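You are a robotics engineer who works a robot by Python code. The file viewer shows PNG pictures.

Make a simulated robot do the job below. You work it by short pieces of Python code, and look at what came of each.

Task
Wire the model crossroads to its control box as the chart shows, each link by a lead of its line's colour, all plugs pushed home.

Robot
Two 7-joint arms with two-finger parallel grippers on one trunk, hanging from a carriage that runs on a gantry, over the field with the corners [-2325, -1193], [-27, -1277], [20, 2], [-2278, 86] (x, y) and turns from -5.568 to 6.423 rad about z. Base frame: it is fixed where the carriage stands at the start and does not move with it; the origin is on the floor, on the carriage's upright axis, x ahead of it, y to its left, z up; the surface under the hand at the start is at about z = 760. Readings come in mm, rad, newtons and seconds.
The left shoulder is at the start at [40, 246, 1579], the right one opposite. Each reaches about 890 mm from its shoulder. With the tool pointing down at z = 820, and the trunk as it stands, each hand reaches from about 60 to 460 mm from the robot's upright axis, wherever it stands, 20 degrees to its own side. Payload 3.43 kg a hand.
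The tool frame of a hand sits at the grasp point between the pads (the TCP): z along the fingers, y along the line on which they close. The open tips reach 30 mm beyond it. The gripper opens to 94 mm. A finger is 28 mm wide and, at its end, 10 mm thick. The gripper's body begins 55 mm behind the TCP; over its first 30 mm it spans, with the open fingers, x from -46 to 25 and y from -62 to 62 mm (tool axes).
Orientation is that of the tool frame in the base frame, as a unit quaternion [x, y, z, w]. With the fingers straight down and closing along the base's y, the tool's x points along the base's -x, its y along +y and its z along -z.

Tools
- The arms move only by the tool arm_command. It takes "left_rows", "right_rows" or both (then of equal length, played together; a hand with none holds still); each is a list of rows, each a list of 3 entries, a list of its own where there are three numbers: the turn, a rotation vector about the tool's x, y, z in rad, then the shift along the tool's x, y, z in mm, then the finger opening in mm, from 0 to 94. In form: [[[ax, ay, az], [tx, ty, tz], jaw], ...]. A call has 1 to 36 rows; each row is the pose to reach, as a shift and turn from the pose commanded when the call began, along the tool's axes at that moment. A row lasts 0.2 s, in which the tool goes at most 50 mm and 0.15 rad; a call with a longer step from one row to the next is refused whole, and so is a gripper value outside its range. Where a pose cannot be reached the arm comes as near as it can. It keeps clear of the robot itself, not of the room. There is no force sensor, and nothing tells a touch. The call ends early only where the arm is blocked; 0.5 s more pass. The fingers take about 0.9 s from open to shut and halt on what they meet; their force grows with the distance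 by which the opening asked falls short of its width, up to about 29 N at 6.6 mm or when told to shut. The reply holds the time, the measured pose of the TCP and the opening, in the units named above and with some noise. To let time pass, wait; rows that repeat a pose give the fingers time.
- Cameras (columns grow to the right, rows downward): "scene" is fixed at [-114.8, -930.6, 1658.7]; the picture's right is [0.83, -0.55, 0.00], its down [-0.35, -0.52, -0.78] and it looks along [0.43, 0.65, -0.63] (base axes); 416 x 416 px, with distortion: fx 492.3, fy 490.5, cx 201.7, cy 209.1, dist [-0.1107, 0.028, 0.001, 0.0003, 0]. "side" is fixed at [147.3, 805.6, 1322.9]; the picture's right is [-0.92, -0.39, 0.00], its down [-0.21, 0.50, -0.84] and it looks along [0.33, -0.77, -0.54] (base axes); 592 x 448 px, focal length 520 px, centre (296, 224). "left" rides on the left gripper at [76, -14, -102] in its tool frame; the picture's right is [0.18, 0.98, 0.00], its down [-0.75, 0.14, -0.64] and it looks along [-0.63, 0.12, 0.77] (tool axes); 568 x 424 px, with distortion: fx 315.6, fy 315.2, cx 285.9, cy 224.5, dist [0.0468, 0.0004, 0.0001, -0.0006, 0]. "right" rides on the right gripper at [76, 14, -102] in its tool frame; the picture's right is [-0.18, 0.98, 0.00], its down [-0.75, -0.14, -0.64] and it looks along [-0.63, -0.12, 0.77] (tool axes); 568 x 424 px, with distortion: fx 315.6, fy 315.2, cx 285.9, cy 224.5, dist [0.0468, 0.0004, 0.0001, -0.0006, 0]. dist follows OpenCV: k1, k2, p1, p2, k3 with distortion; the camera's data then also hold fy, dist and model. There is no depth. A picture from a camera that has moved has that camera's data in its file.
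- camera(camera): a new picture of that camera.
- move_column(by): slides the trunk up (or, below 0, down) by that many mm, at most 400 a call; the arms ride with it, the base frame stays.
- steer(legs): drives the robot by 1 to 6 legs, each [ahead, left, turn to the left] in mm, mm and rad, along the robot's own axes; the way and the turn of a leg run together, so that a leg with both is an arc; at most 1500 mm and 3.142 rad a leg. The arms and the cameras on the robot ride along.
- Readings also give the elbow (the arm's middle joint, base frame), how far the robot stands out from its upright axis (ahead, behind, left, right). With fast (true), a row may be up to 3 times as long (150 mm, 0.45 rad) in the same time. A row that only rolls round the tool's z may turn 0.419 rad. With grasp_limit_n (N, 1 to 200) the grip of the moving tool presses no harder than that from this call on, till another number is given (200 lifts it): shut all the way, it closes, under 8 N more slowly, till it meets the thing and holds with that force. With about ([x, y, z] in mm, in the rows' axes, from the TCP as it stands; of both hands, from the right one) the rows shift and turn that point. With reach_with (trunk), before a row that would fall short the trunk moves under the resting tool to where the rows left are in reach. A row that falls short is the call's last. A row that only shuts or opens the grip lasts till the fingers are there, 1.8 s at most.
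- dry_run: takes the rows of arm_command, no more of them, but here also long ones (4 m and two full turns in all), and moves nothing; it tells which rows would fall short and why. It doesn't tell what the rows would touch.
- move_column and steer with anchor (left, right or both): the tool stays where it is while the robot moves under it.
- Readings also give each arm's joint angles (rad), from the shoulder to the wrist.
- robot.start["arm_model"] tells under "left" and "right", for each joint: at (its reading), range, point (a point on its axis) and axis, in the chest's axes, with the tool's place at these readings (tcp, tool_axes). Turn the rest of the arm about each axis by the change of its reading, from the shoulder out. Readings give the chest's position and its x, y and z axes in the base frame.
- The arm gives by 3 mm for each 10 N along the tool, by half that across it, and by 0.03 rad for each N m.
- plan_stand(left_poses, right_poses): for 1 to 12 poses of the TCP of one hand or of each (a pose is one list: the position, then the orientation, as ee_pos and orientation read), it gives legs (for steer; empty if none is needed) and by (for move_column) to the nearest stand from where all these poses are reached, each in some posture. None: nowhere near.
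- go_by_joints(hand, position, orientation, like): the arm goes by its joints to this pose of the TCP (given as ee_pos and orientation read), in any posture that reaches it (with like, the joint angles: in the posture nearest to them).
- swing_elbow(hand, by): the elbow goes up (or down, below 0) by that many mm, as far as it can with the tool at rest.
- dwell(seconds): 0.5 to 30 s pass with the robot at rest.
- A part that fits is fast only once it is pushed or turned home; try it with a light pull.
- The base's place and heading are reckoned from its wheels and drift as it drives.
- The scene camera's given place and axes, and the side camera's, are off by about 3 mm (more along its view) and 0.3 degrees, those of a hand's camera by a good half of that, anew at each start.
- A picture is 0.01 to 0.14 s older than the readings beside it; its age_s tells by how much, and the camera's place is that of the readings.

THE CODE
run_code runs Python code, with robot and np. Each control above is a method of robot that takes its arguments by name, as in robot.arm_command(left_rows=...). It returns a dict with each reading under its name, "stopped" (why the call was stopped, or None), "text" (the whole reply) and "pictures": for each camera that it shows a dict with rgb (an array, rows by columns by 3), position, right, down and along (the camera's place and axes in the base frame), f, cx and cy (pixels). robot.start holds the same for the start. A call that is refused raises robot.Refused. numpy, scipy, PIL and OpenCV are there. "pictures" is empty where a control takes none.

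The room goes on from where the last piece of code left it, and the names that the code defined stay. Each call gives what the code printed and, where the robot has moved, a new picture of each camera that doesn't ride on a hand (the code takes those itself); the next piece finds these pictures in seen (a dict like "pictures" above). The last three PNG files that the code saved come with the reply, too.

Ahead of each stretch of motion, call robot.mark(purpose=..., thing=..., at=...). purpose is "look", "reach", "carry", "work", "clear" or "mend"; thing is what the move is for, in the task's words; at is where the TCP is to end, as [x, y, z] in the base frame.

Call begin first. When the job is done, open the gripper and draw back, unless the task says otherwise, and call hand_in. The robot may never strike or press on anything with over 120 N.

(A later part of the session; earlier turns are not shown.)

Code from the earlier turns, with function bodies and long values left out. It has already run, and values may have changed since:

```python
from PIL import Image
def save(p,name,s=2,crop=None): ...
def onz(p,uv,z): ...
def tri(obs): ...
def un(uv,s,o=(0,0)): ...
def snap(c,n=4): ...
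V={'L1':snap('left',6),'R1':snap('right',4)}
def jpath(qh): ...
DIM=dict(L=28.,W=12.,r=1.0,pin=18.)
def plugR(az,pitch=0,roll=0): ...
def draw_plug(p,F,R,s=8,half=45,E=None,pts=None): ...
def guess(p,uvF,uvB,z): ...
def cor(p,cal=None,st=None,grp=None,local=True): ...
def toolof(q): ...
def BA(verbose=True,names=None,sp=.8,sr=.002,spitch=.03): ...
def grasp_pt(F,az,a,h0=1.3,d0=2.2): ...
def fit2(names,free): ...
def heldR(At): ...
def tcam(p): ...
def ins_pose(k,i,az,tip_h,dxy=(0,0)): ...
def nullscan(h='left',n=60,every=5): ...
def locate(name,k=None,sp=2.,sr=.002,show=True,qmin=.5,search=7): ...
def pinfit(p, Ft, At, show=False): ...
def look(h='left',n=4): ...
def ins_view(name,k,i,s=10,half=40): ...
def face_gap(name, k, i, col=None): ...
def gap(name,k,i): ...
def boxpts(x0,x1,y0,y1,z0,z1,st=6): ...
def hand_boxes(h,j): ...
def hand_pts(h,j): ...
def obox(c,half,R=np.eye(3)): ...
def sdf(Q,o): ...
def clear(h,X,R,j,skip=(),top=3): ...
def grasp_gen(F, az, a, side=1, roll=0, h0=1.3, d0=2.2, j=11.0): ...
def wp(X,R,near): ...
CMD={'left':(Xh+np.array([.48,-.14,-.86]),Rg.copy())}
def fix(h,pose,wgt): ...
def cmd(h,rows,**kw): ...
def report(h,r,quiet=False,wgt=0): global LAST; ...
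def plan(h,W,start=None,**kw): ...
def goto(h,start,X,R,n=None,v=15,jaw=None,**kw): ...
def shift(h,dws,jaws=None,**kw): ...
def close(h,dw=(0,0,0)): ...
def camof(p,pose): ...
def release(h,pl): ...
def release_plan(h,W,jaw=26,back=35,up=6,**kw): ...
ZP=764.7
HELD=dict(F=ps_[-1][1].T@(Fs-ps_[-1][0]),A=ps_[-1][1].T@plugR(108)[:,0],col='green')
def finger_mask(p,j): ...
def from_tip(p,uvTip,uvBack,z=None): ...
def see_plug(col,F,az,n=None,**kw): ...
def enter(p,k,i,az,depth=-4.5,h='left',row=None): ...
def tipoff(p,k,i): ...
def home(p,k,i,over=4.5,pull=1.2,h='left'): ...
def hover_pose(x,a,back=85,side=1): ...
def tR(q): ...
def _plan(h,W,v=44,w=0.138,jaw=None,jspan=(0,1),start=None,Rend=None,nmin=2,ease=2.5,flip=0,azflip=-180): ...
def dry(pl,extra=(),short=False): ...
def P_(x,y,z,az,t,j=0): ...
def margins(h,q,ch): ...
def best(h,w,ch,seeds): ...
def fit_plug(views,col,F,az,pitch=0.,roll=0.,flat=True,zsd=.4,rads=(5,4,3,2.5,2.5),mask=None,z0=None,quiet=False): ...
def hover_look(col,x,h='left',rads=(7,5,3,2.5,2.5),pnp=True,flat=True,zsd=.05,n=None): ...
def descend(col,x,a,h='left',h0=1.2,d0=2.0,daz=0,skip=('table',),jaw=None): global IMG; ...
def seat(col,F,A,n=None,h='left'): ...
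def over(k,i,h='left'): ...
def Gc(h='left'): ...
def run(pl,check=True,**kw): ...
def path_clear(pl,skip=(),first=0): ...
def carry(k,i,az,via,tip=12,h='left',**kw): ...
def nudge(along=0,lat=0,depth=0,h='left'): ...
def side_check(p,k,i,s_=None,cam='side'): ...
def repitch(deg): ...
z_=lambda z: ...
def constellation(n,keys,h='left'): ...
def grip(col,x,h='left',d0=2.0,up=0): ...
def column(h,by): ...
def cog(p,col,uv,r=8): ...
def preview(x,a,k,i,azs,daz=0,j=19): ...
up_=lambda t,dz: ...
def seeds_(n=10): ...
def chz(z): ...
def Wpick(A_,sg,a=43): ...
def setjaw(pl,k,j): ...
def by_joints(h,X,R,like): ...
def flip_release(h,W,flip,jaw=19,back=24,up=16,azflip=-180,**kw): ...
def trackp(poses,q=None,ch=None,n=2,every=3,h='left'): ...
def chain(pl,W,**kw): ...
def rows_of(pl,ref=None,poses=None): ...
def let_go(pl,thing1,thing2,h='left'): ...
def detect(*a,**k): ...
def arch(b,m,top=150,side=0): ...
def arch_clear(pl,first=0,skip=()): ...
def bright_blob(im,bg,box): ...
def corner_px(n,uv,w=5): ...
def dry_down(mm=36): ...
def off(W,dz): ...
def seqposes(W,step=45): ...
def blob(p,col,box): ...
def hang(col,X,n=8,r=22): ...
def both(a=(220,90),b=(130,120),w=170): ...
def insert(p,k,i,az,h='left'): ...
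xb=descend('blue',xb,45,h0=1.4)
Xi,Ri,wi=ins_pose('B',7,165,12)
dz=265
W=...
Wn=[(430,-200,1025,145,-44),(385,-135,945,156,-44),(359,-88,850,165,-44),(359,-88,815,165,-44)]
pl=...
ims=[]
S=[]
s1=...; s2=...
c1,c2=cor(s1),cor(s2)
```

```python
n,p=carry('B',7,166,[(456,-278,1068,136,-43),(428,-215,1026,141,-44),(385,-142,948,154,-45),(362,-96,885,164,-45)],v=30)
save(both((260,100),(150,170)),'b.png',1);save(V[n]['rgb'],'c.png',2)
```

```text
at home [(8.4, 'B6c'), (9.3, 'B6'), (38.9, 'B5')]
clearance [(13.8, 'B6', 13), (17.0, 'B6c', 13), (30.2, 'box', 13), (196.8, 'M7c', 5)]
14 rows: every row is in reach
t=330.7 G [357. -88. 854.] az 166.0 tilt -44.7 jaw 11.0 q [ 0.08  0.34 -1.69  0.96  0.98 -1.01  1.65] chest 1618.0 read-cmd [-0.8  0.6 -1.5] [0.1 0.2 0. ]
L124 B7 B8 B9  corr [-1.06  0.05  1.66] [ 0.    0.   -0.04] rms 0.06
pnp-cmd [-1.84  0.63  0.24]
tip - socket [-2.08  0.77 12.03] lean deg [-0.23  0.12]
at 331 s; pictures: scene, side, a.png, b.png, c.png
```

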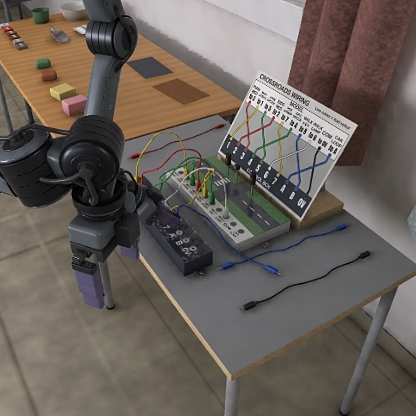

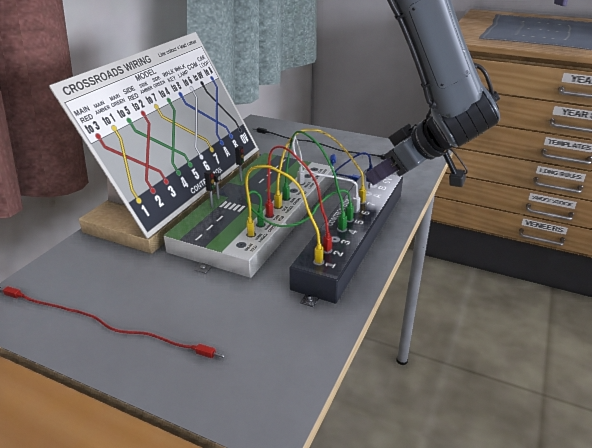

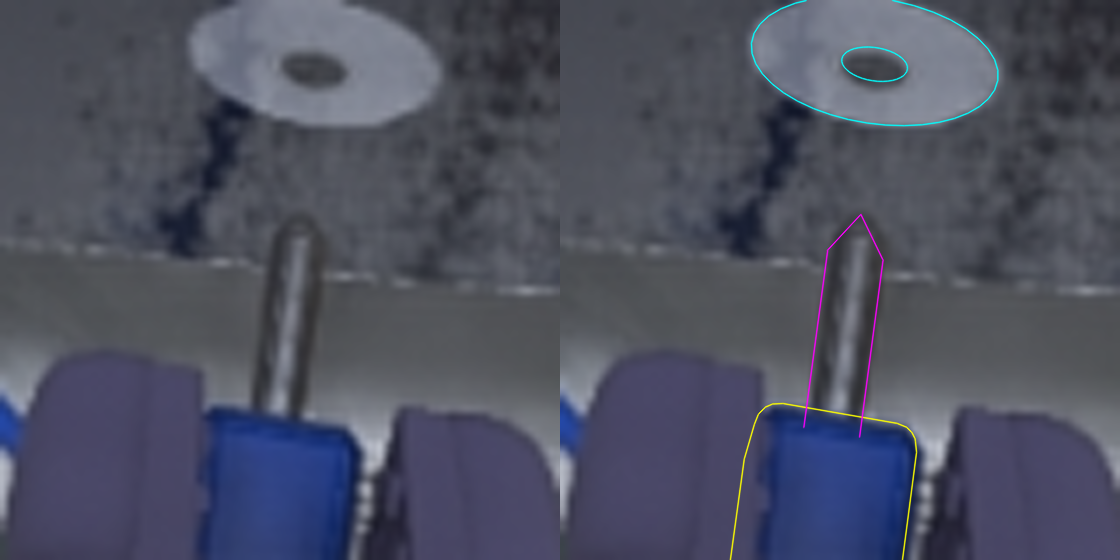

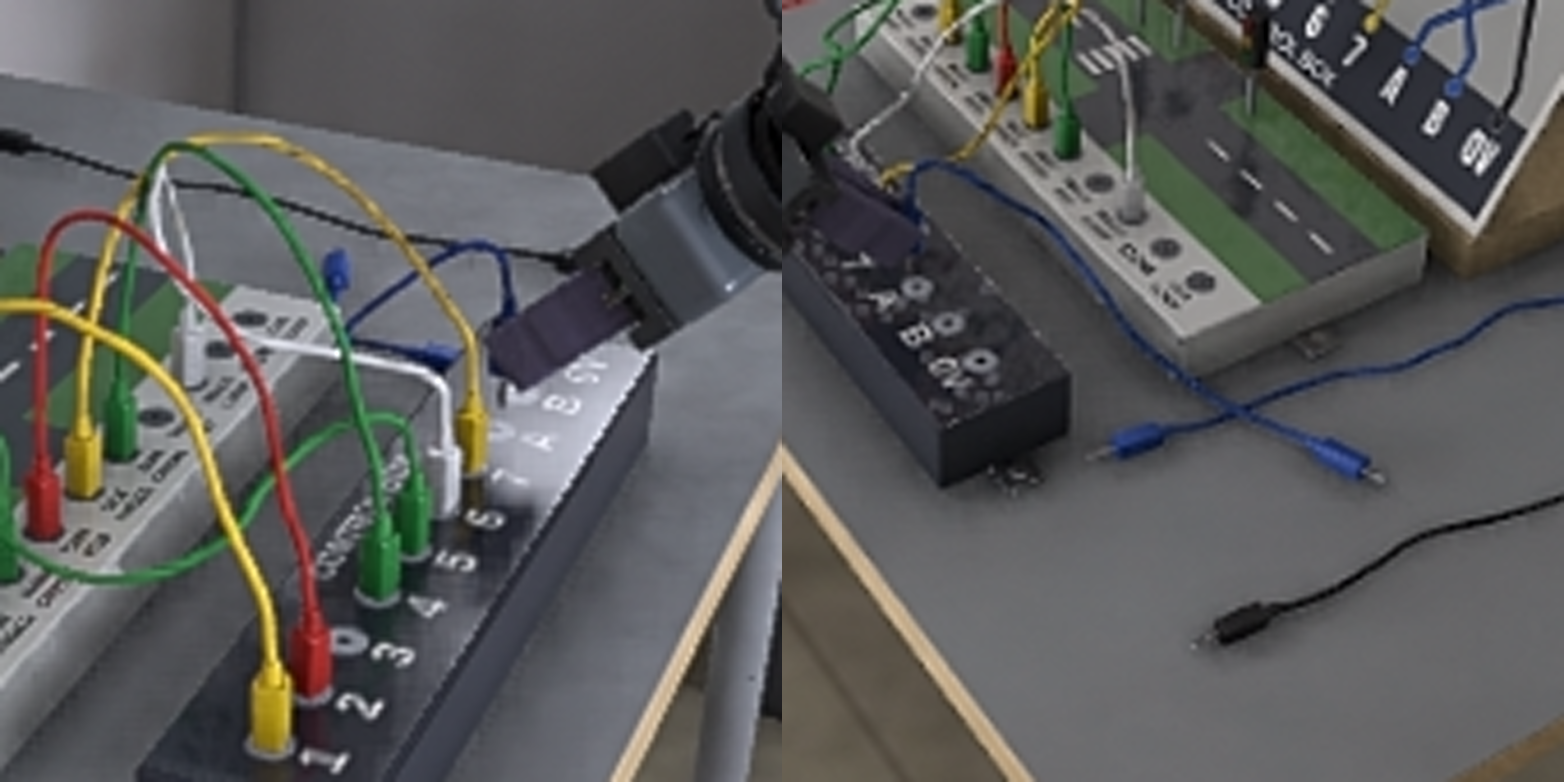

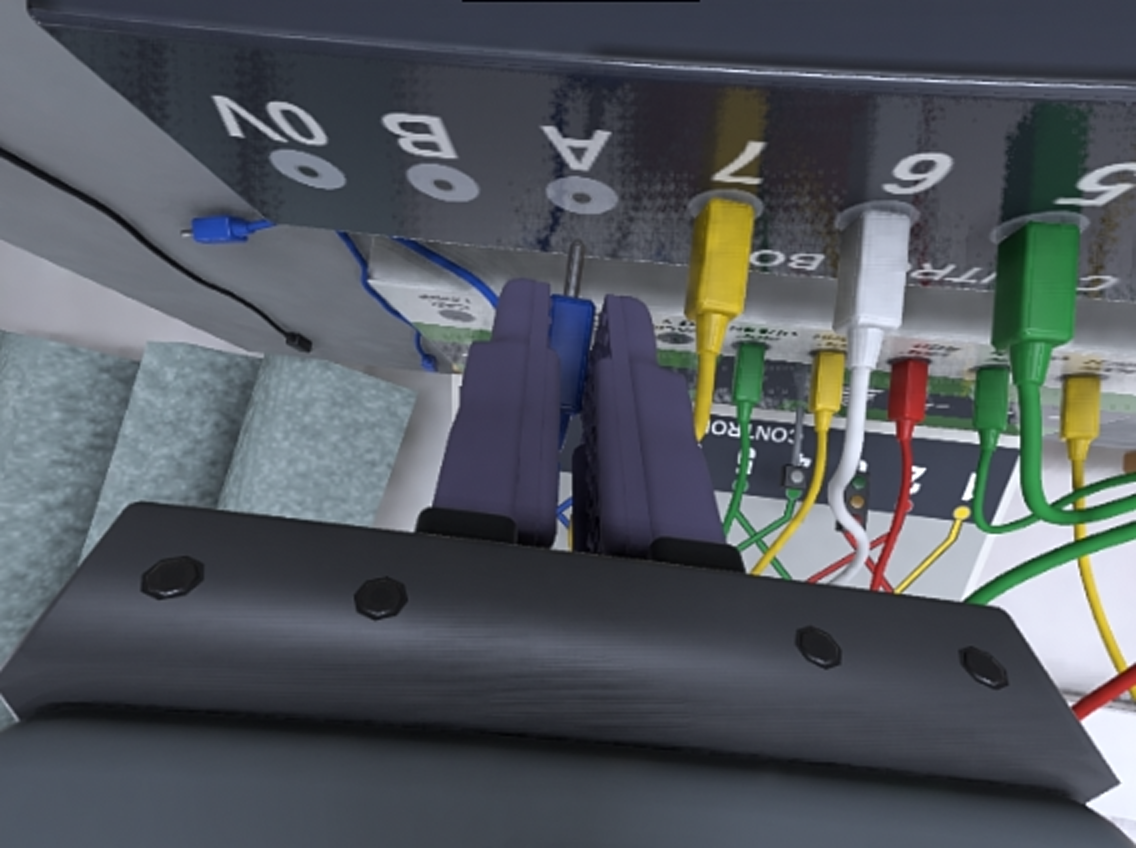

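```python
nudge(0,0)
n,p=insert(p,'B',7,166)
s1=snap('scene',8);s2=snap('side',8);c1,c2=cor(s1),cor(s2)
save(s1['rgb'],'b.png',10,(240,245,300,295))
```

```text
8 rows: every row is in reach
t=331.8 G [359. -89. 840.] az 166.1 tilt -45.1 jaw 11.0 q [ 0.07  0.28 -1.66  0.83  0.91 -0.96  1.71] chest 1617.9 read-cmd [-0.  -0.3  0.6] [ 0.1 -0.1  0.1]
L125 B7 B8 B9  corr [ 0.02  0.01 -0.6 ] [-0.04  0.   -0.02] rms 0.08
tip - socket [ 0.86 -0.43 -4.45] lean deg [0.13 0.05]
t=333.1 G [359. -89. 827.] az 166.3 tilt -45.5 jaw 11.0 q [ 0.06  0.23 -1.64  0.72  0.87 -0.91  1.77] chest 1618.2 read-cmd [-0.5  0.1  4.5] [-0.1 -0.4  0.3]
L126 B8 B9  corr [-0.86  0.32 -0.15] [-0.03  0.    0.  ] rms 0.02
tip - socket [  0.67  -0.28 -16.52] lean deg [ 0.5  -0.17]
profile -1.5:20,30,59 -1.2:33,41,68 -0.9:42,49,74 -0.6:43,49,73 -0.3:42,49,73 0.0:45,52,79 0.3:46,55,87 0.6:37,49,88 0.9:26,41,88 1.2:22,40,93 1.5:22,41,98 1.8:27,46,104
t=333.8 G [359. -88. 827.] az 166.1 tilt -44.9 jaw 11.0 q [ 0.06  0.24 -1.63  0.75  0.86 -0.91  1.75] chest 1617.6 read-cmd [-0.5  0.8 -1.2] [-0.   0.2  0.1]
L127 B8 B9  corr [-0.29 -0.44  0.46] [-0.01  0.    0.  ] rms 0.00
tip - socket [  0.78  -0.38 -16.59] lean deg [-0.08 -0.06]
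profile -1.5:23,32,61 -1.2:36,44,70 -0.9:44,51,75 -0.6:44,51,73 -0.3:43,50,72 0.0:44,51,77 0.3:47,56,86 0.6:40,52,90 0.9:28,43,90 1.2:24,41,94 1.5:23,42,100 1.8:26,45,105
rose under the pull -0.07
at 334 s; pictures: scene, side, a.png, b.png
```

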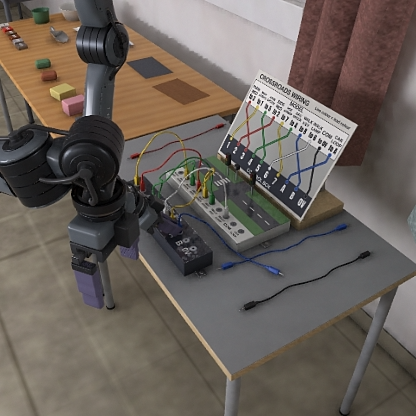

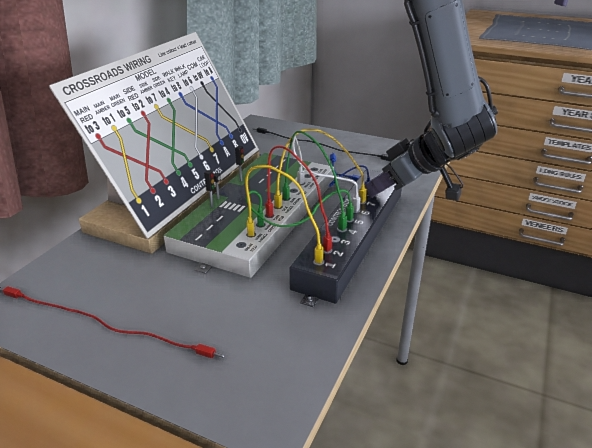

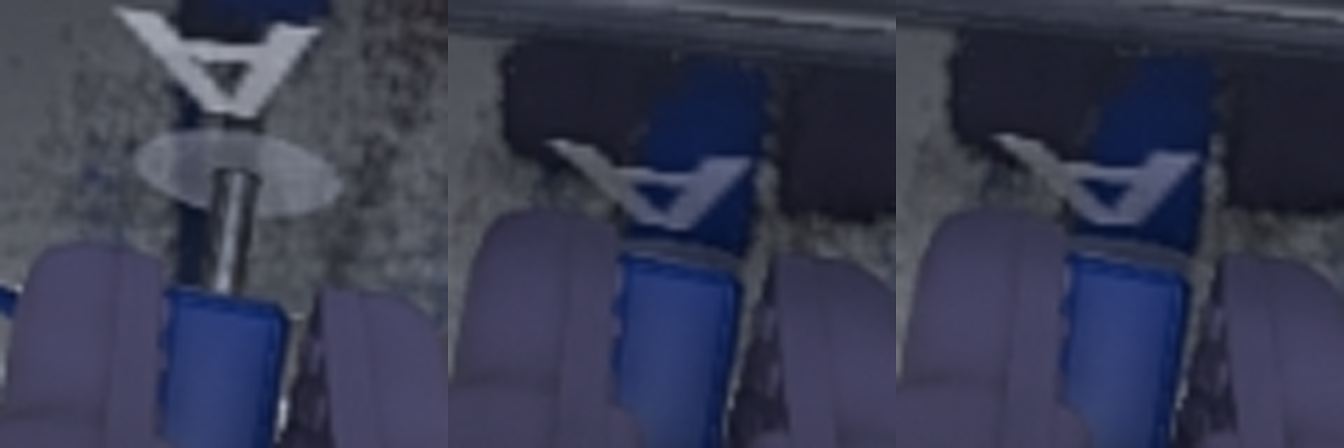

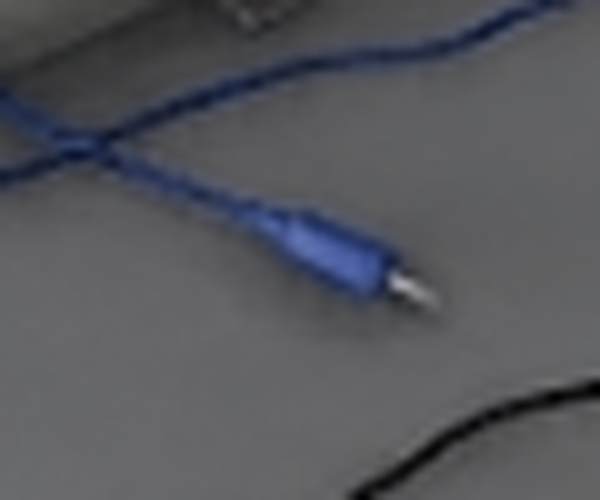

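```python
F,az=guess(c1,un((385,277),10,(240,245)),un((290,228),10,(240,245)),ZP);print(F,az)
n=look(n=8);ph=locate(n,k='B')
for r0 in (0,30,-30):
    x2,E=fit_plug([c1,c2,ph],'blue',F,az,roll=r0,zsd=3,flat=False,rads=(4,3,2.5,2,1.5,1.5))
x2,E=fit_plug([c1,c2,ph],'blue',F,az,zsd=3,flat=False,rads=(4,3,2.5,2,1.5,1.5))
save(np.hstack([draw_plug(c,x2[:3],plugR(*x2[3:]),s=12,half=20,E=e) for c,e in zip((c1,c2,ph),E)]),'a.png',1)
```

```text
[ 523.36 -316.77  764.7 ] -71.61508600131003
L128 B8 B9  corr [-0.31 -0.42  0.47] [-0.01  0.   -0.  ] rms 0.00
blue F [ 523.33 -318.66  765.4 ] az/pitch/roll [-60.22   9.24 -22.18] bias -0.05 rms 0.25 [16, 8, 25]
blue F [ 521.94 -317.56  766.88] az/pitch/roll [-68.82  -0.37  57.68] bias 0.10 rms 0.16 [13, 8, 25]
blue F [ 522.93 -318.17  766.34] az/pitch/roll [-63.97   3.4  -25.49] bias 0.01 rms 0.21 [16, 7, 25]
blue F [ 523.33 -318.66  765.4 ] az/pitch/roll [-60.22   9.24 -22.18] bias -0.05 rms 0.25 [16, 8, 25]
at 334 s; pictures: a.png
```

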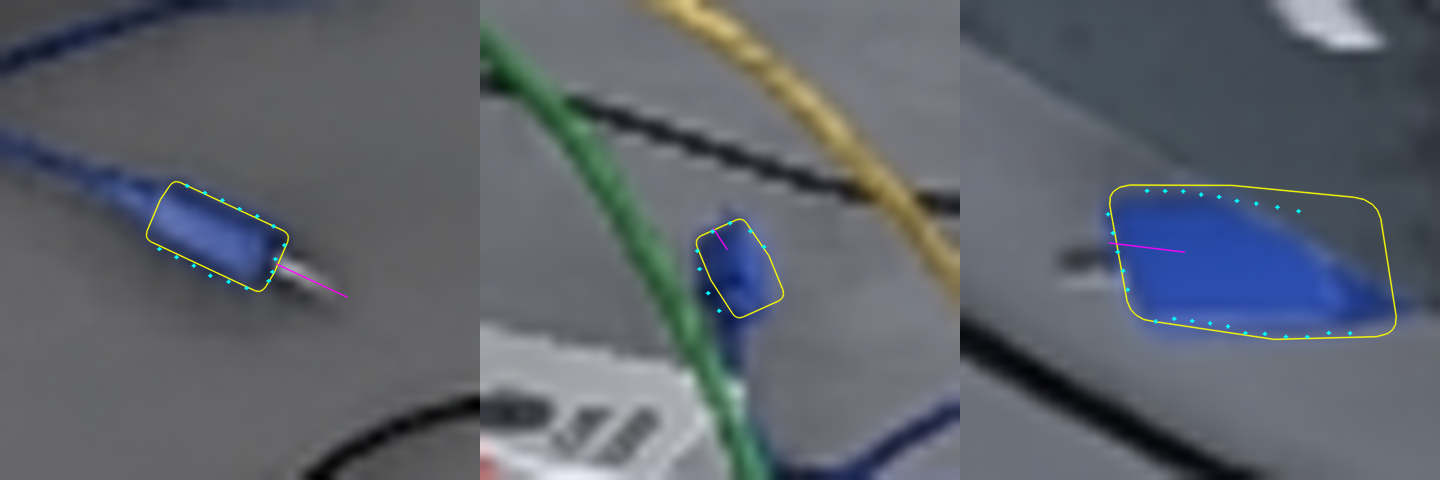

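```python
x2=np.r_[522.5,-317.5,ZP+1.5,-69,0,0]
for a in (36,39,42,46):
    print(a,[(d,clear('left',*grasp_gen(np.r_[x2[:2],ZP],x2[3]+d,a),26,skip=('table',))[0]) for d in (0,10,20,30)]);out=preview(x2,a,'M',9,(-55,-40,-25,-10))
```

```text
36 [(0, (17.9, 'model')), (10, (19.2, 'model')), (20, (23.2, 'model')), (30, (29.1, 'model'))]
 insert az -55 [(42.3, 'table'), (51.6, 'M7'), (54.8, 'M7c')]
 insert az -40 [(36.0, 'chart'), (40.3, 'stand'), (42.3, 'table')]
 insert az -25 [(-3.4, 'chart'), (20.9, 'stand'), (42.3, 'table')]
 insert az -10 [(-3.9, 'chart'), (18.4, 'stand'), (42.3, 'table')]
39 [(0, (13.4, 'model')), (10, (14.7, 'model')), (20, (19.3, 'model')), (30, (25.8, 'model'))]
 insert az -55 [(42.3, 'table'), (51.6, 'M7'), (54.9, 'M7c')]
 insert az -40 [(38.4, 'chart'), (42.3, 'table'), (45.4, 'stand')]
 insert az -25 [(3.8, 'chart'), (29.4, 'stand'), (42.3, 'table')]
 insert az -10 [(-1.5, 'chart'), (27.3, 'stand'), (42.3, 'table')]
42 [(0, (8.8, 'model')), (10, (10.2, 'model')), (20, (15.7, 'model')), (30, (22.8, 'model'))]
 insert az -55 [(42.3, 'table'), (51.6, 'M7'), (54.9, 'M7c')]
 insert az -40 [(40.9, 'chart'), (42.3, 'table'), (48.8, 'M7')]
 insert az -25 [(8.5, 'chart'), (37.8, 'stand'), (42.3, 'table')]
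 insert az -10 [(3.1, 'chart'), (35.5, 'stand'), (42.3, 'table')]
46 [(0, (2.7, 'model')), (10, (4.6, 'model')), (20, (12.5, 'model')), (30, (19.2, 'model'))]
 insert az -55 [(42.3, 'table'), (51.6, 'M7'), (55.0, 'M7c')]
 insert az -40 [(42.3, 'table'), (44.4, 'chart'), (48.8, 'M7')]
 insert az -25 [(15.4, 'chart'), (42.3, 'table'), (47.2, 'M7')]
 insert az -10 [(9.9, 'chart'), (42.3, 'table'), (45.9, 'stand')]
at 334 s; pictures: none, as the robot has not moved
```

```python
D=240;x2[2]=ZP
Xh,Rh=hover_pose(x2,34,back=65);wh=wp(Xh,Rh,-69);Xg,Rg=grasp_gen(x2[:3],x2[3],41);print(np.round(wh))
out=preview(x2,41,'M',9,(-40,))
W=[(322,-90,900,-16,43,175),(370,-150,990,-34,39,125),(445,-215,1055,-54,36,55),(wh[0],wh[1],wh[2]+D,*wh[3:])]
pl=flip_release('left',W,-1,Rend=Rh);setjaw(pl,10,26);path_clear(pl,skip=('B7','box'));arch_clear(pl)
W2=[wp(Xg,Rg,-69),(520,-292,830,-67,34),(525,-240,880,-55,-5),(528,-185,872,-42,-42),wp(*out[-40][:2],-40)]
p2=chain(pl,off(W2,D));print(trackp(p2['poses'],n=1,every=0))
if dry(p2):
    r=let_go(pl,'blue plug in socket A','blue lead, second plug')
    n0=look();p=locate(n0,qmin=.7);print('pnp-cmd',toolof(p)[0]-CMD['left'][0])
    column('left',-D);n,x2=hover_look('blue',np.r_[522.5,-317.5,ZP+1.5,-69,0,0],flat=False,zsd=1);constellation(n,['Rblackn'])
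```

```text
[ 503. -265.  842.  -69.   34.]
 insert az -40 [(40.1, 'chart'), (42.3, 'table'), (48.8, 'M7')]
clearance [(9.0, 'B6', 0), (12.5, 'B6c', 0), (40.2, 'B5', 0), (69.7, 'B5c', 2)]
arches {'y': (195, 0), 'r': (157, 0), 'g': (95, 0), 'w': (46, 0), 'y2': (15, 0)}
(np.float64(-64.8979729356976), array([ 1.47,  0.51, -2.57,  1.29, -0.52,  0.97, -0.27]))
51 rows: short: row 35, 36 (row 35: joint 3 at its end (1 is at the shoulder); short by 22.0 mm and 0.105 rad; another posture of the arm reaches the last pose)
at 334 s; pictures: scene, side
```

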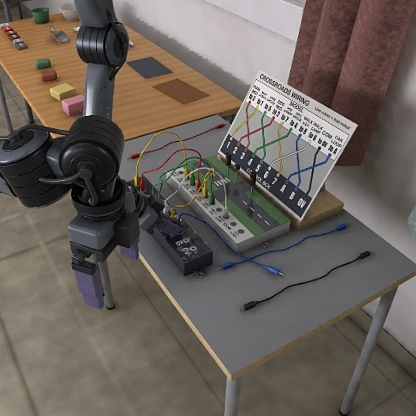

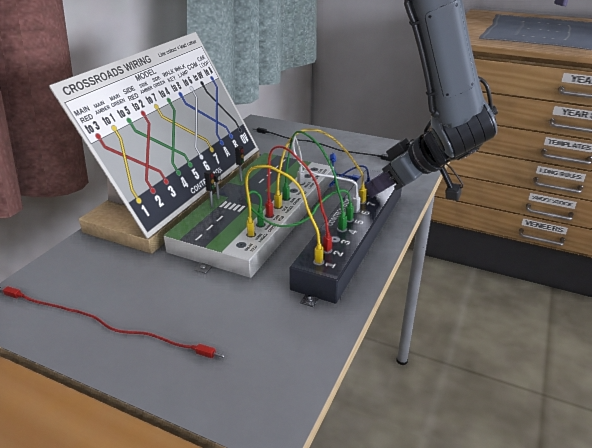

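```python
def inspose(x,a,k,i,az,tip=-21,daz=0):
    Xg,Rg=grasp_gen(x[:3],x[3]+daz,a);H0=dict(HELD);HELD.update(F=Rg.T@(x[:3]-Xg),A=Rg.T@plugR(x[3]+daz)[:,0]);r=ins_pose(k,i,az,tip);HELD.update(H0);return r
sd=[np.array([1.0,0.35,-2.4,0.5,-1.1,1.1,-1.0]),np.array([1.3,0.4,-2.3,0.8,-1.0,1.0,-.6]),np.array([.7,0.3,-.2,0.6,-1.0,-1.2,-1.5]),np.array([.8,0.1,.5,0.4,0,-1.7,-2.5]),np.array([.6,0.2,.6,0.6,.8,-1.7,2.5])]
for a in (41,46,52):
  for az in (-55,-40,-25):
    w=inspose(x2,a,'M',9,az)[2];row=[]
    for z in (1420,1380,1340,1300,1260):
        r_=[best('left',w,chz(z),[s]) for s in sd[:3]];m=max(r_,key=lambda t:t[0]);row.append('%d:%.2f(q3 %.1f)'%(z,m[0],m[1][2]))
    print(a,az,row)
```

```text
41 -55 ['1420:-10.26(q3 0.1)', '1380:0.09(q3 0.2)', '1340:-3.39(q3 0.4)', '1300:-16.34(q3 -2.6)', '1260:-13.26(q3 -2.6)']
41 -40 ['1420:-10.32(q3 0.3)', '1380:0.08(q3 0.4)', '1340:-2.81(q3 0.5)', '1300:-23.14(q3 -2.6)', '1260:-8.96(q3 -2.6)']
41 -25 ['1420:-5.27(q3 0.4)', '1380:0.11(q3 0.6)', '1340:-3.43(q3 0.8)', '1300:-7.85(q3 -2.6)', '1260:0.00(q3 -2.6)']
46 -55 ['1420:0.23(q3 0.1)', '1380:0.13(q3 0.3)', '1340:-5.21(q3 0.4)', '1300:0.00(q3 -2.6)', '1260:0.00(q3 -2.6)']
46 -40 ['1420:0.22(q3 0.3)', '1380:0.11(q3 0.5)', '1340:-4.64(q3 0.6)', '1300:0.00(q3 -2.6)', '1260:0.05(q3 -2.5)']
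46 -25 ['1420:0.21(q3 0.5)', '1380:0.12(q3 0.7)', '1340:0.06(q3 -2.5)', '1300:0.15(q3 -2.4)', '1260:0.15(q3 -2.4)']
52 -55 ['1420:0.23(q3 0.2)', '1380:0.08(q3 0.2)', '1340:0.14(q3 -2.4)', '1300:0.13(q3 -2.4)', '1260:0.13(q3 -2.4)']
52 -40 ['1420:0.22(q3 0.4)', '1380:0.10(q3 0.4)', '1340:0.20(q3 -2.4)', '1300:0.20(q3 -2.4)', '1260:0.18(q3 -2.4)']
52 -25 ['1420:0.23(q3 0.6)', '1380:0.23(q3 -2.3)', '1340:0.27(q3 -2.3)', '1300:0.27(q3 -2.3)', '1260:0.23(q3 -2.3)']
at 334 s; pictures: none, as the robot has not moved
```

```python
xa=x2.copy();xa[3]=-55
Xh,Rh=hover_pose(xa,38,back=65);wh=wp(Xh,Rh,-55);Xg,Rg=grasp_gen(xa[:3],xa[3],46);print(np.round(wh),clear('left',Xg,Rg,28,skip=('table',)))
out=preview(xa,46,'M',9,(-22,))
W2=[wp(Xg,Rg,-55),(515,-296,830,-53,39),(525,-240,880,-40,0),(530,-182,872,-24,-38),wp(*out[-22][:2],-22)]
for D in (280,310):
    W=[(322,-90,905,-16,43,175),(365,-150,1010,-30,40,125),(435,-215,1100,-45,38,55),(wh[0],wh[1],wh[2]+D,*wh[3:])]
    pl=flip_release('left',W,-1,Rend=Rh);setjaw(pl,10,28)
    p2=chain(pl,off(W2,D));print(D,trackp(p2['poses'],n=1,every=0));dry(p2)
```

```text
[ 488. -269.  840.  -55.   38.] [(7.0, 'model'), (33.0, 'box'), (68.9, 'M7c')]
 insert az -22 [(13.8, 'chart'), (42.3, 'table'), (47.0, 'M7')]
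280 (np.float64(0.0), array([ 1.27,  0.45, -2.46,  0.73, -1.15,  1.14, -0.75]))
49 rows: every row is in reach
310 (np.float64(0.05875022402290497), array([ 1.36,  0.52, -2.4 ,  0.86, -1.21,  1.06, -0.75]))
49 rows: every row is in reach
at 334 s; pictures: scene, side
```

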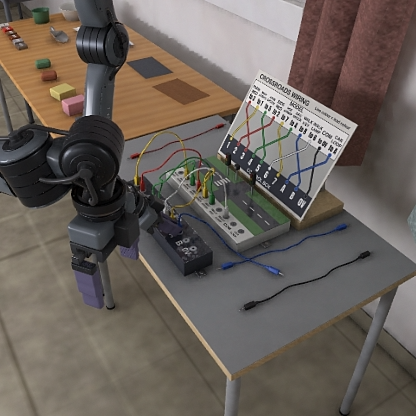

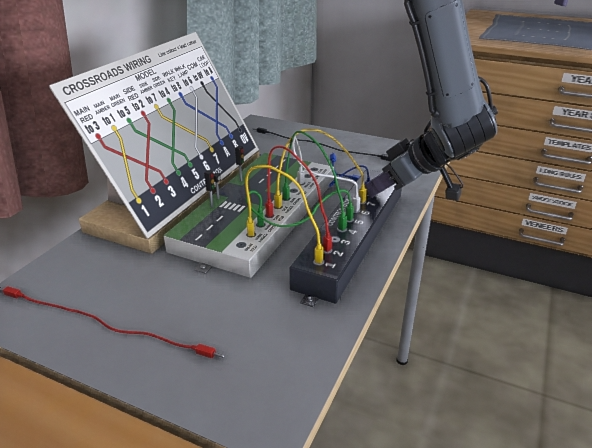

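```python
r=let_go(pl,'blue plug in socket A','blue lead, second plug');print(r['left_elbow'])
n0=look();p=locate(n0,qmin=.7);print('pnp-cmd',toolof(p)[0]-CMD['left'][0])
if r['left_elbow'][2]-D>1040:
    column('left',-D);n,x2=hover_look('blue',np.r_[522.5,-317.5,ZP+1.5,-69,0,0],flat=False,zsd=1);constellation(n,['Rblackn','Rbluen'])
```

```text
31 rows: every row is in reach
t=341.1 G [ 489. -269. 1148.] az -55.0 tilt 38.1 jaw 27.8 q [ 1.3   1.02 -2.16  2.05 -0.18 -0.91 -1.12] chest 1618.5 read-cmd [ 0.5 -0.4 -1.9] [-0.1  0.  -0. ]
[571.0, 67.5, 1548.9]
no sockets
pnp-cmd [ 0.48 -0.37 -1.78]
chest moved -309.3
t=345.4 G [ 489. -270.  839.] az -54.9 tilt 38.2 jaw 27.8 q [ 1.3   1.02 -2.16  2.05 -0.18 -0.91 -1.12] chest 1309.2 read-cmd [ 0.3 -1.5 -1. ] [-0.2  0.1  0.1]
blue F [ 522.2  -314.06  766.84] az/pitch/roll [-67.35  33.44   1.33] bias 1.29 rms 0.22 [52]
Rblackn [ 384.61 -359.26  764.7   174.59] [1.25 1.05] 56
Rbluen [ 418.34 -221.85  764.7   167.75] [0. 0.] 0
scale 1.0094  camera height should change by 2.0
at 345 s; pictures: scene, side, a.png
```

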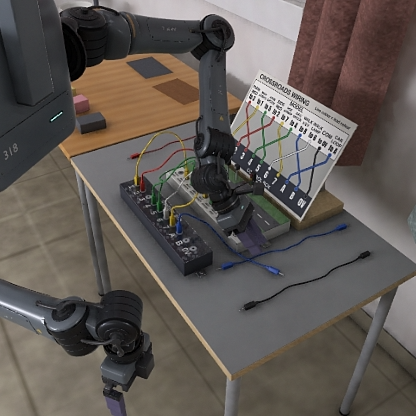

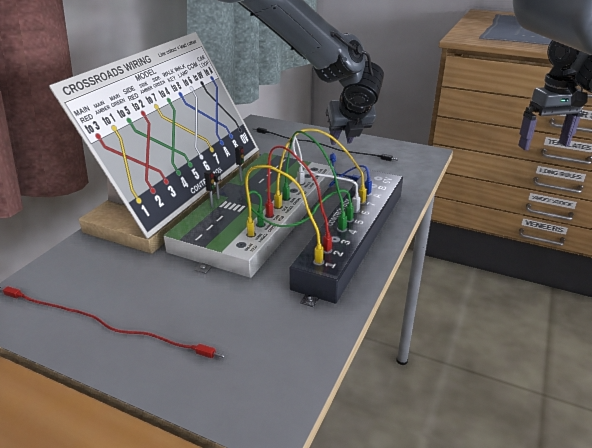

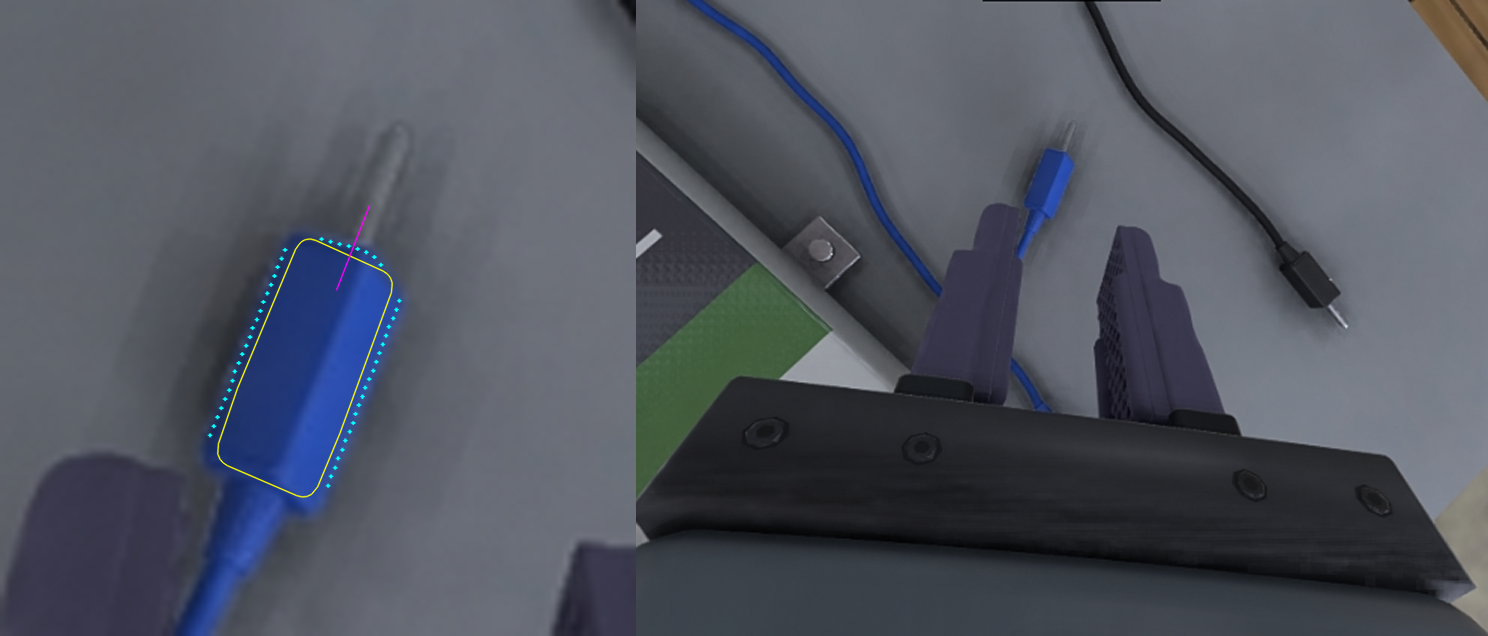

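```python
ph=camof(V[n],CMD['left']);s1=snap('scene',8);s2=snap('side',8);c1,c2=cor(s1),cor(s2)
for r0 in (-25,-35,-45):
    xf,E=fit_plug([ph],'blue',np.array([522.5,-317.5,766.3]),-68,roll=r0,zsd=.05,flat=True,rads=(6,4,3,2.5,2.5),mask=finger_mask(V[n],28))
xf,E=fit_plug([ph,c1,c2],'blue',np.array([522.5,-317.5,766.3]),-68,roll=-33,zsd=1,flat=False,rads=(4,3,2,2,1.5),mask=finger_mask(V[n],28))
im=draw_plug(ph,xf[:3],plugR(*xf[3:]),s=9,half=40,E=E[0]);save(np.hstack([im,draw_plug(c1,xf[:3],plugR(*xf[3:]),s=18,half=20,E=E[1])]),'a.png',1)
print(DIM)
```

```text
blue F [ 523.31 -317.28  766.3 ] az/pitch/roll [-68.78   0.   -25.  ] bias 0.31 rms 0.12 [61]
blue F [ 523.32 -317.41  766.3 ] az/pitch/roll [-69.02  -0.   -35.  ] bias 0.05 rms 0.15 [61]
blue F [ 523.41 -317.48  766.3 ] az/pitch/roll [-68.89  -0.   -45.  ] bias -0.03 rms 0.19 [59]
blue F [ 523.41 -317.59  765.97] az/pitch/roll [-69.02  -2.59 -29.23] bias 0.13 rms 0.15 [60, 16, 10]
{'L': 27.246405, 'W': 11.336685000000001, 'r': 1.7, 'pin': 16.152}
at 345 s; pictures: a.png
```

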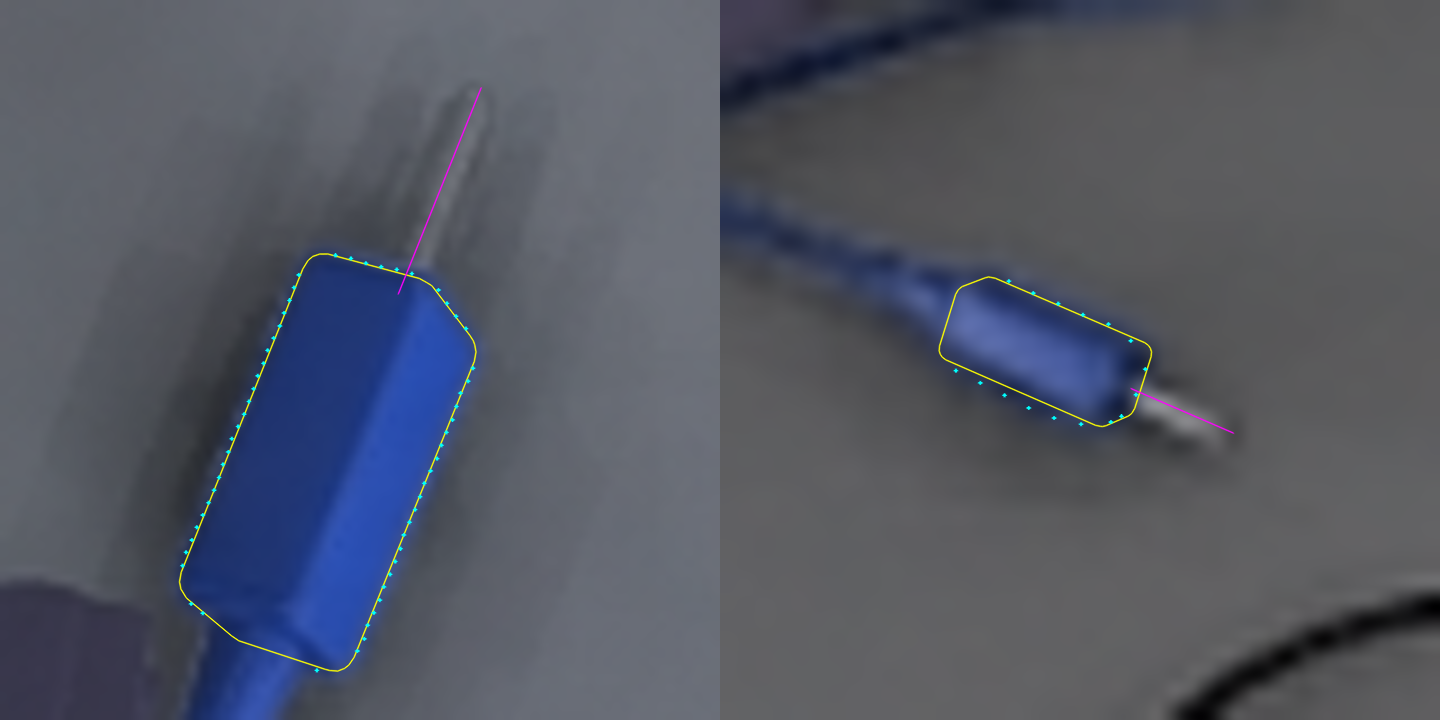

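```python
x2=np.r_[523.4,-317.5,ZP,-69,0,0]
for a,daz in ((42,2),(43.5,3),(45,3)):
    Xg,Rg=grasp_gen(x2[:3],x2[3]+daz,a);print(a,daz,clear('left',Xg,Rg,26,skip=('table',))[0])
    for az in (-28,-22,-16):
        X,R,w=inspose(x2,a,'M',9,az,daz=daz);print('  ',az,clear('left',X+[0,0,5],R,19,skip=('model','box'))[0],end=' ')
        dry(plan('left',[wp(Xg,Rg,-67),(518,-296,830,-62,36),(525,-240,880,-45,-3),(530,-182,872,az-2,-40),(w[0],w[1],w[2]+33,*w[3:]),w],v=34))
```

```text
42 2 (8.9, 'model')
   -28 (10.5, 'chart') 19 rows: short: row 18, 19 (row 18: joint 3, 5 at its end (1 is at the shoulder); short by 20.0 mm and 0.0 rad; another posture of the arm reaches the last pose)
   -22 (7.0, 'chart') 20 rows: every row is in reach
   -16 (5.1, 'chart') 20 rows: every row is in reach
43.5 3 (6.6, 'model')
   -28 (13.0, 'chart') 19 rows: every row is in reach
   -22 (9.4, 'chart') 20 rows: every row is in reach
   -16 (7.6, 'chart') 20 rows: every row is in reach
45 3 (4.3, 'model')
   -28 (15.6, 'chart') 19 rows: every row is in reach
   -22 (12.0, 'chart') 20 rows: every row is in reach
   -16 (10.2, 'chart') 20 rows: every row is in reach
at 345 s; pictures: scene, side
```

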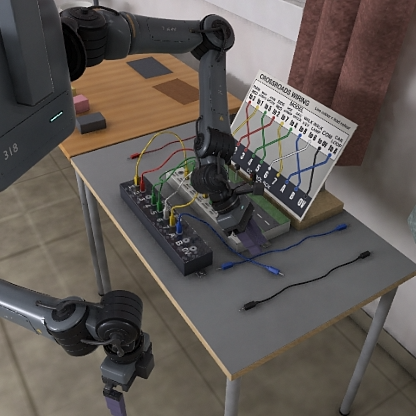

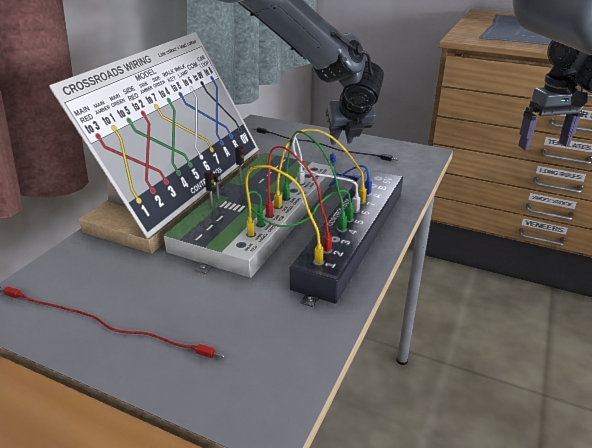

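```python
_=descend('blue',x2,43.5,daz=2,h0=1.1)
n=look();ph=camof(V[n],CMD['left'])
xf,E=fit_plug([ph],'blue',np.array([523.4,-317.5,766.1]),-69,roll=-29,zsd=.05,flat=True,rads=(6,4,3,2.5,2.5),mask=finger_mask(V[n],28))
Xt,Rt=CMD['left'];print('in tool',Rt.T@(xf[:3]-Xt),Rt.T@plugR(xf[3])[:,0])
IMG=draw_plug(ph,xf[:3],plugR(*xf[3:]),s=5,half=60,E=E[0]);save(IMG,'a.png',1.3)
```

```text
clearance [(6.4, 'model', 5), (45.9, 'box', 5), (46.6, 'M7c', 5)]
6 rows: every row is in reach
t=347.0 G [ 517. -302.  776.] az -67.1 tilt 43.7 jaw 27.8 q [ 1.11  0.95 -2.14  1.76  0.2  -0.62 -1.53] chest 1306.3 read-cmd [ 0.8 -1.5 -1.1] [-0.2 -0.1 -0.1]
blue F [ 523.17 -318.28  764.7 ] az/pitch/roll [-68.55   0.     0.01] bias 1.63 rms 0.17 [74]
in tool F [ 5.75  0.52 42.36] A [0.72 0.03 0.69]
blue F [ 523.15 -318.74  766.1 ] az/pitch/roll [-68.68   0.   -29.  ] bias 0.15 rms 0.16 [81]
in tool [ 7.01  0.72 41.63] [0.72 0.03 0.69]
at 347 s; pictures: scene, side, a.png
```

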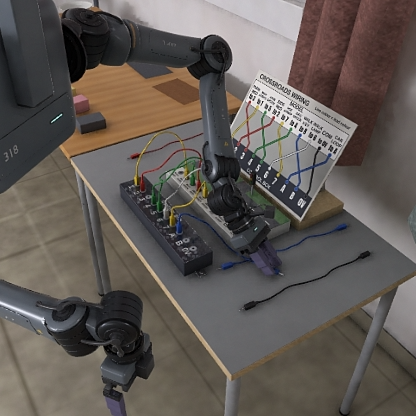

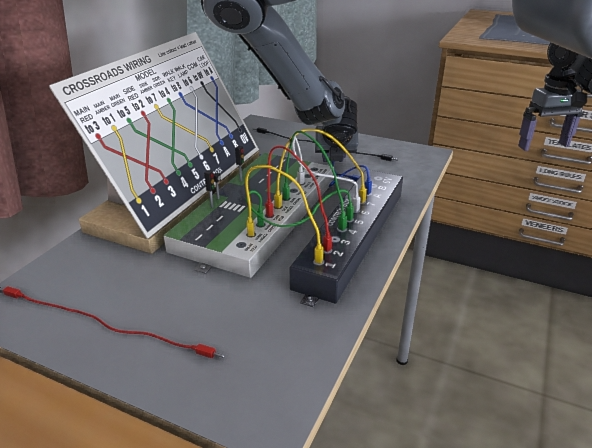

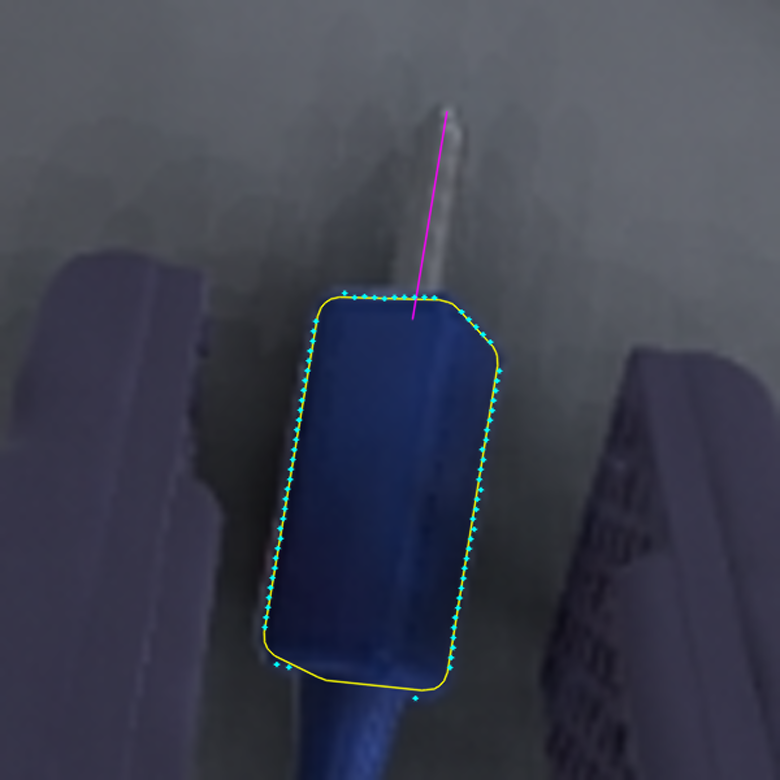

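```python
u=plugR(xf[3])[:,0];Cc=xf[:3]-u*20;lat=(Cc-Xt)@Rt[:,1]
r=shift('left',[Rt[:,1]*(lat+.8)+u*.5,Rt[:,1]*(lat+.8)+u*.5],[18.,0.])
n=look();save(V[n]['rgb'],'a.png',6,(225,105,345,235))
```

```text
t=347.8 G [ 517. -302.  776.] az -67.1 tilt 43.8 jaw 13.6 q [ 1.11  0.95 -2.14  1.76  0.2  -0.62 -1.53] chest 1306.3 read-cmd [ 1.4 -0.7 -0.9] [-0.2 -0.1 -0.1]
at 348 s; pictures: scene, side, a.png
```

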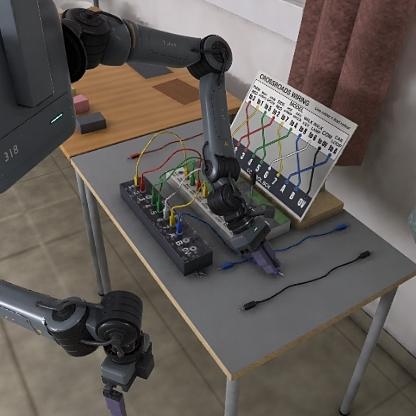

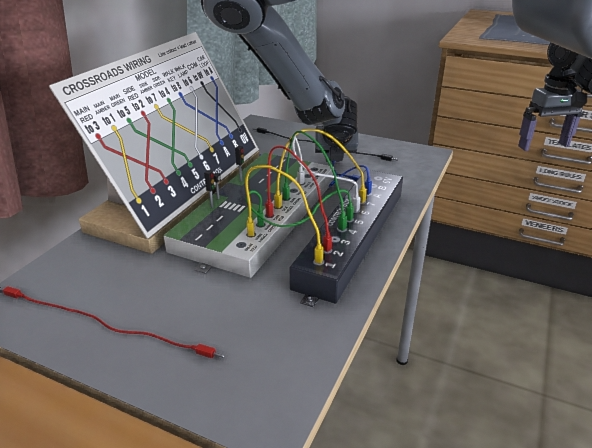

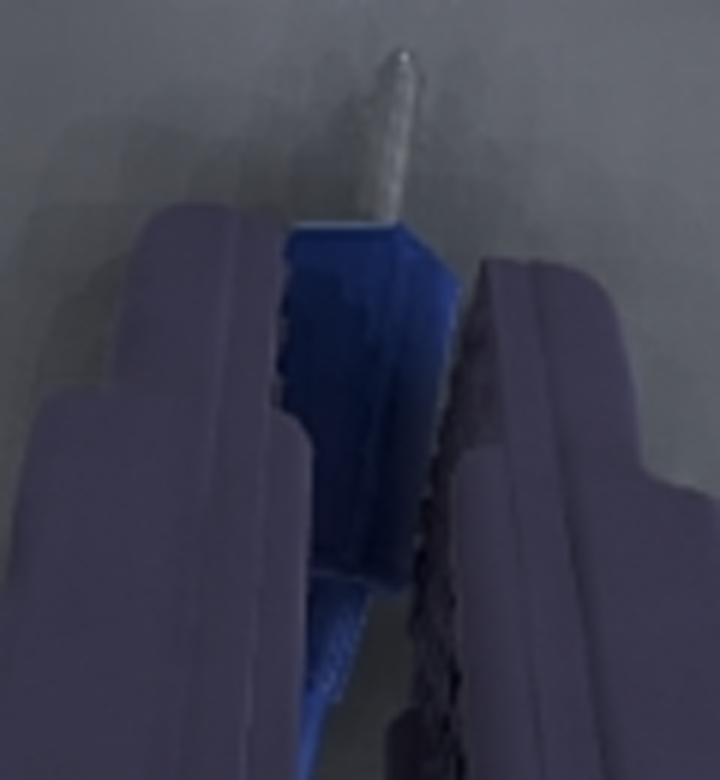

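```python
ph=camof(V[n],CMD['left'])
xf2,E=fit_plug([ph],'blue',xf[:3].copy(),-67,roll=-30,zsd=.05,flat=True,rads=(6,4,3,2.5,2.5),mask=finger_mask(V[n],13.6))
Xt,Rt=CMD['left'];Fh=Rt.T@(xf2[:3]-Xt);Ah=Rt.T@plugR(xf2[3])[:,0];print(Fh,Ah)
tip=onz(ph,[un((404,48),6,(225,105))],766.1)[0];print('tip in tool',Rt.T@(tip-Xt),Fh+Ah*DIM['pin'])
save(draw_plug(ph,xf2[:3],plugR(*xf2[3:]),s=6,half=60,E=E[0]),'a.png',1)
```

```text
blue F [ 522.57 -319.45  766.1 ] az/pitch/roll [-67.16   0.   -30.  ] bias 0.08 rms 0.16 [16]
[ 6.96  0.58 41.58] [0.73 0.   0.69]
tip in tool [19.07  0.95 53.08] [18.67  0.62 52.7 ]
at 348 s; pictures: a.png
```

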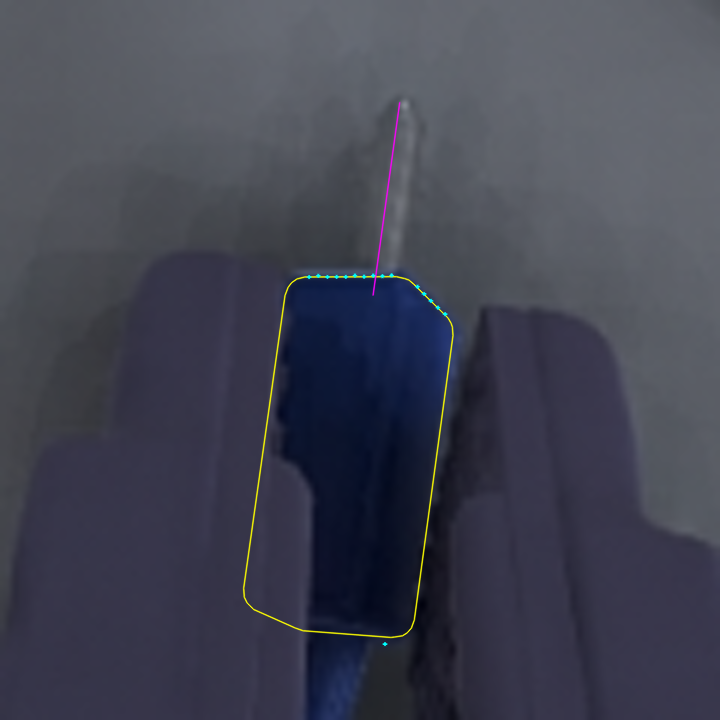

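```python
A=np.array([Ah[0],.02,Ah[2]]);A/=np.linalg.norm(A);HELD.update(F=np.array([Fh[0],.5,Fh[2]]),A=A,col='blue')
n,p=carry('M',9,-24,[(517,-301,812,-66,39),(522,-250,878,-48,2),(530,-185,872,-27,-40)],v=34)
save(side_check(p,'M',9,cam='scene'),'b.png',1);save(V[n]['rgb'],'c.png',2)
```

```text
at home [(12.6, 'chart'), (42.3, 'stand'), (42.6, 'table')]
clearance [(26.9, 'chart', 15), (27.8, 'table', 1), (31.2, 'model', 15), (54.6, 'M7c', 15)]
16 rows: every row is in reach
t=351.4 G [ 525. -173.  846.] az -24.3 tilt -46.3 jaw 13.6 q [ 1.45  0.52 -2.47  0.94 -1.28  1.1  -0.8 ] chest 1306.0 read-cmd [ 0.1  0.2 -1.4] [-0.2 -0.2 -0.3]
L134 M6 M8 M9  corr [-0.65  0.19  1.13] [-0.    0.    0.04] rms 0.04
pnp-cmd [-0.52  0.38 -0.19]
tip - socket [-0.34  0.33 11.63] lean deg [ 0.15 -0.19]
mm per zoomed px 0.164
at 351 s; pictures: scene, side, a.png, b.png, c.png
```

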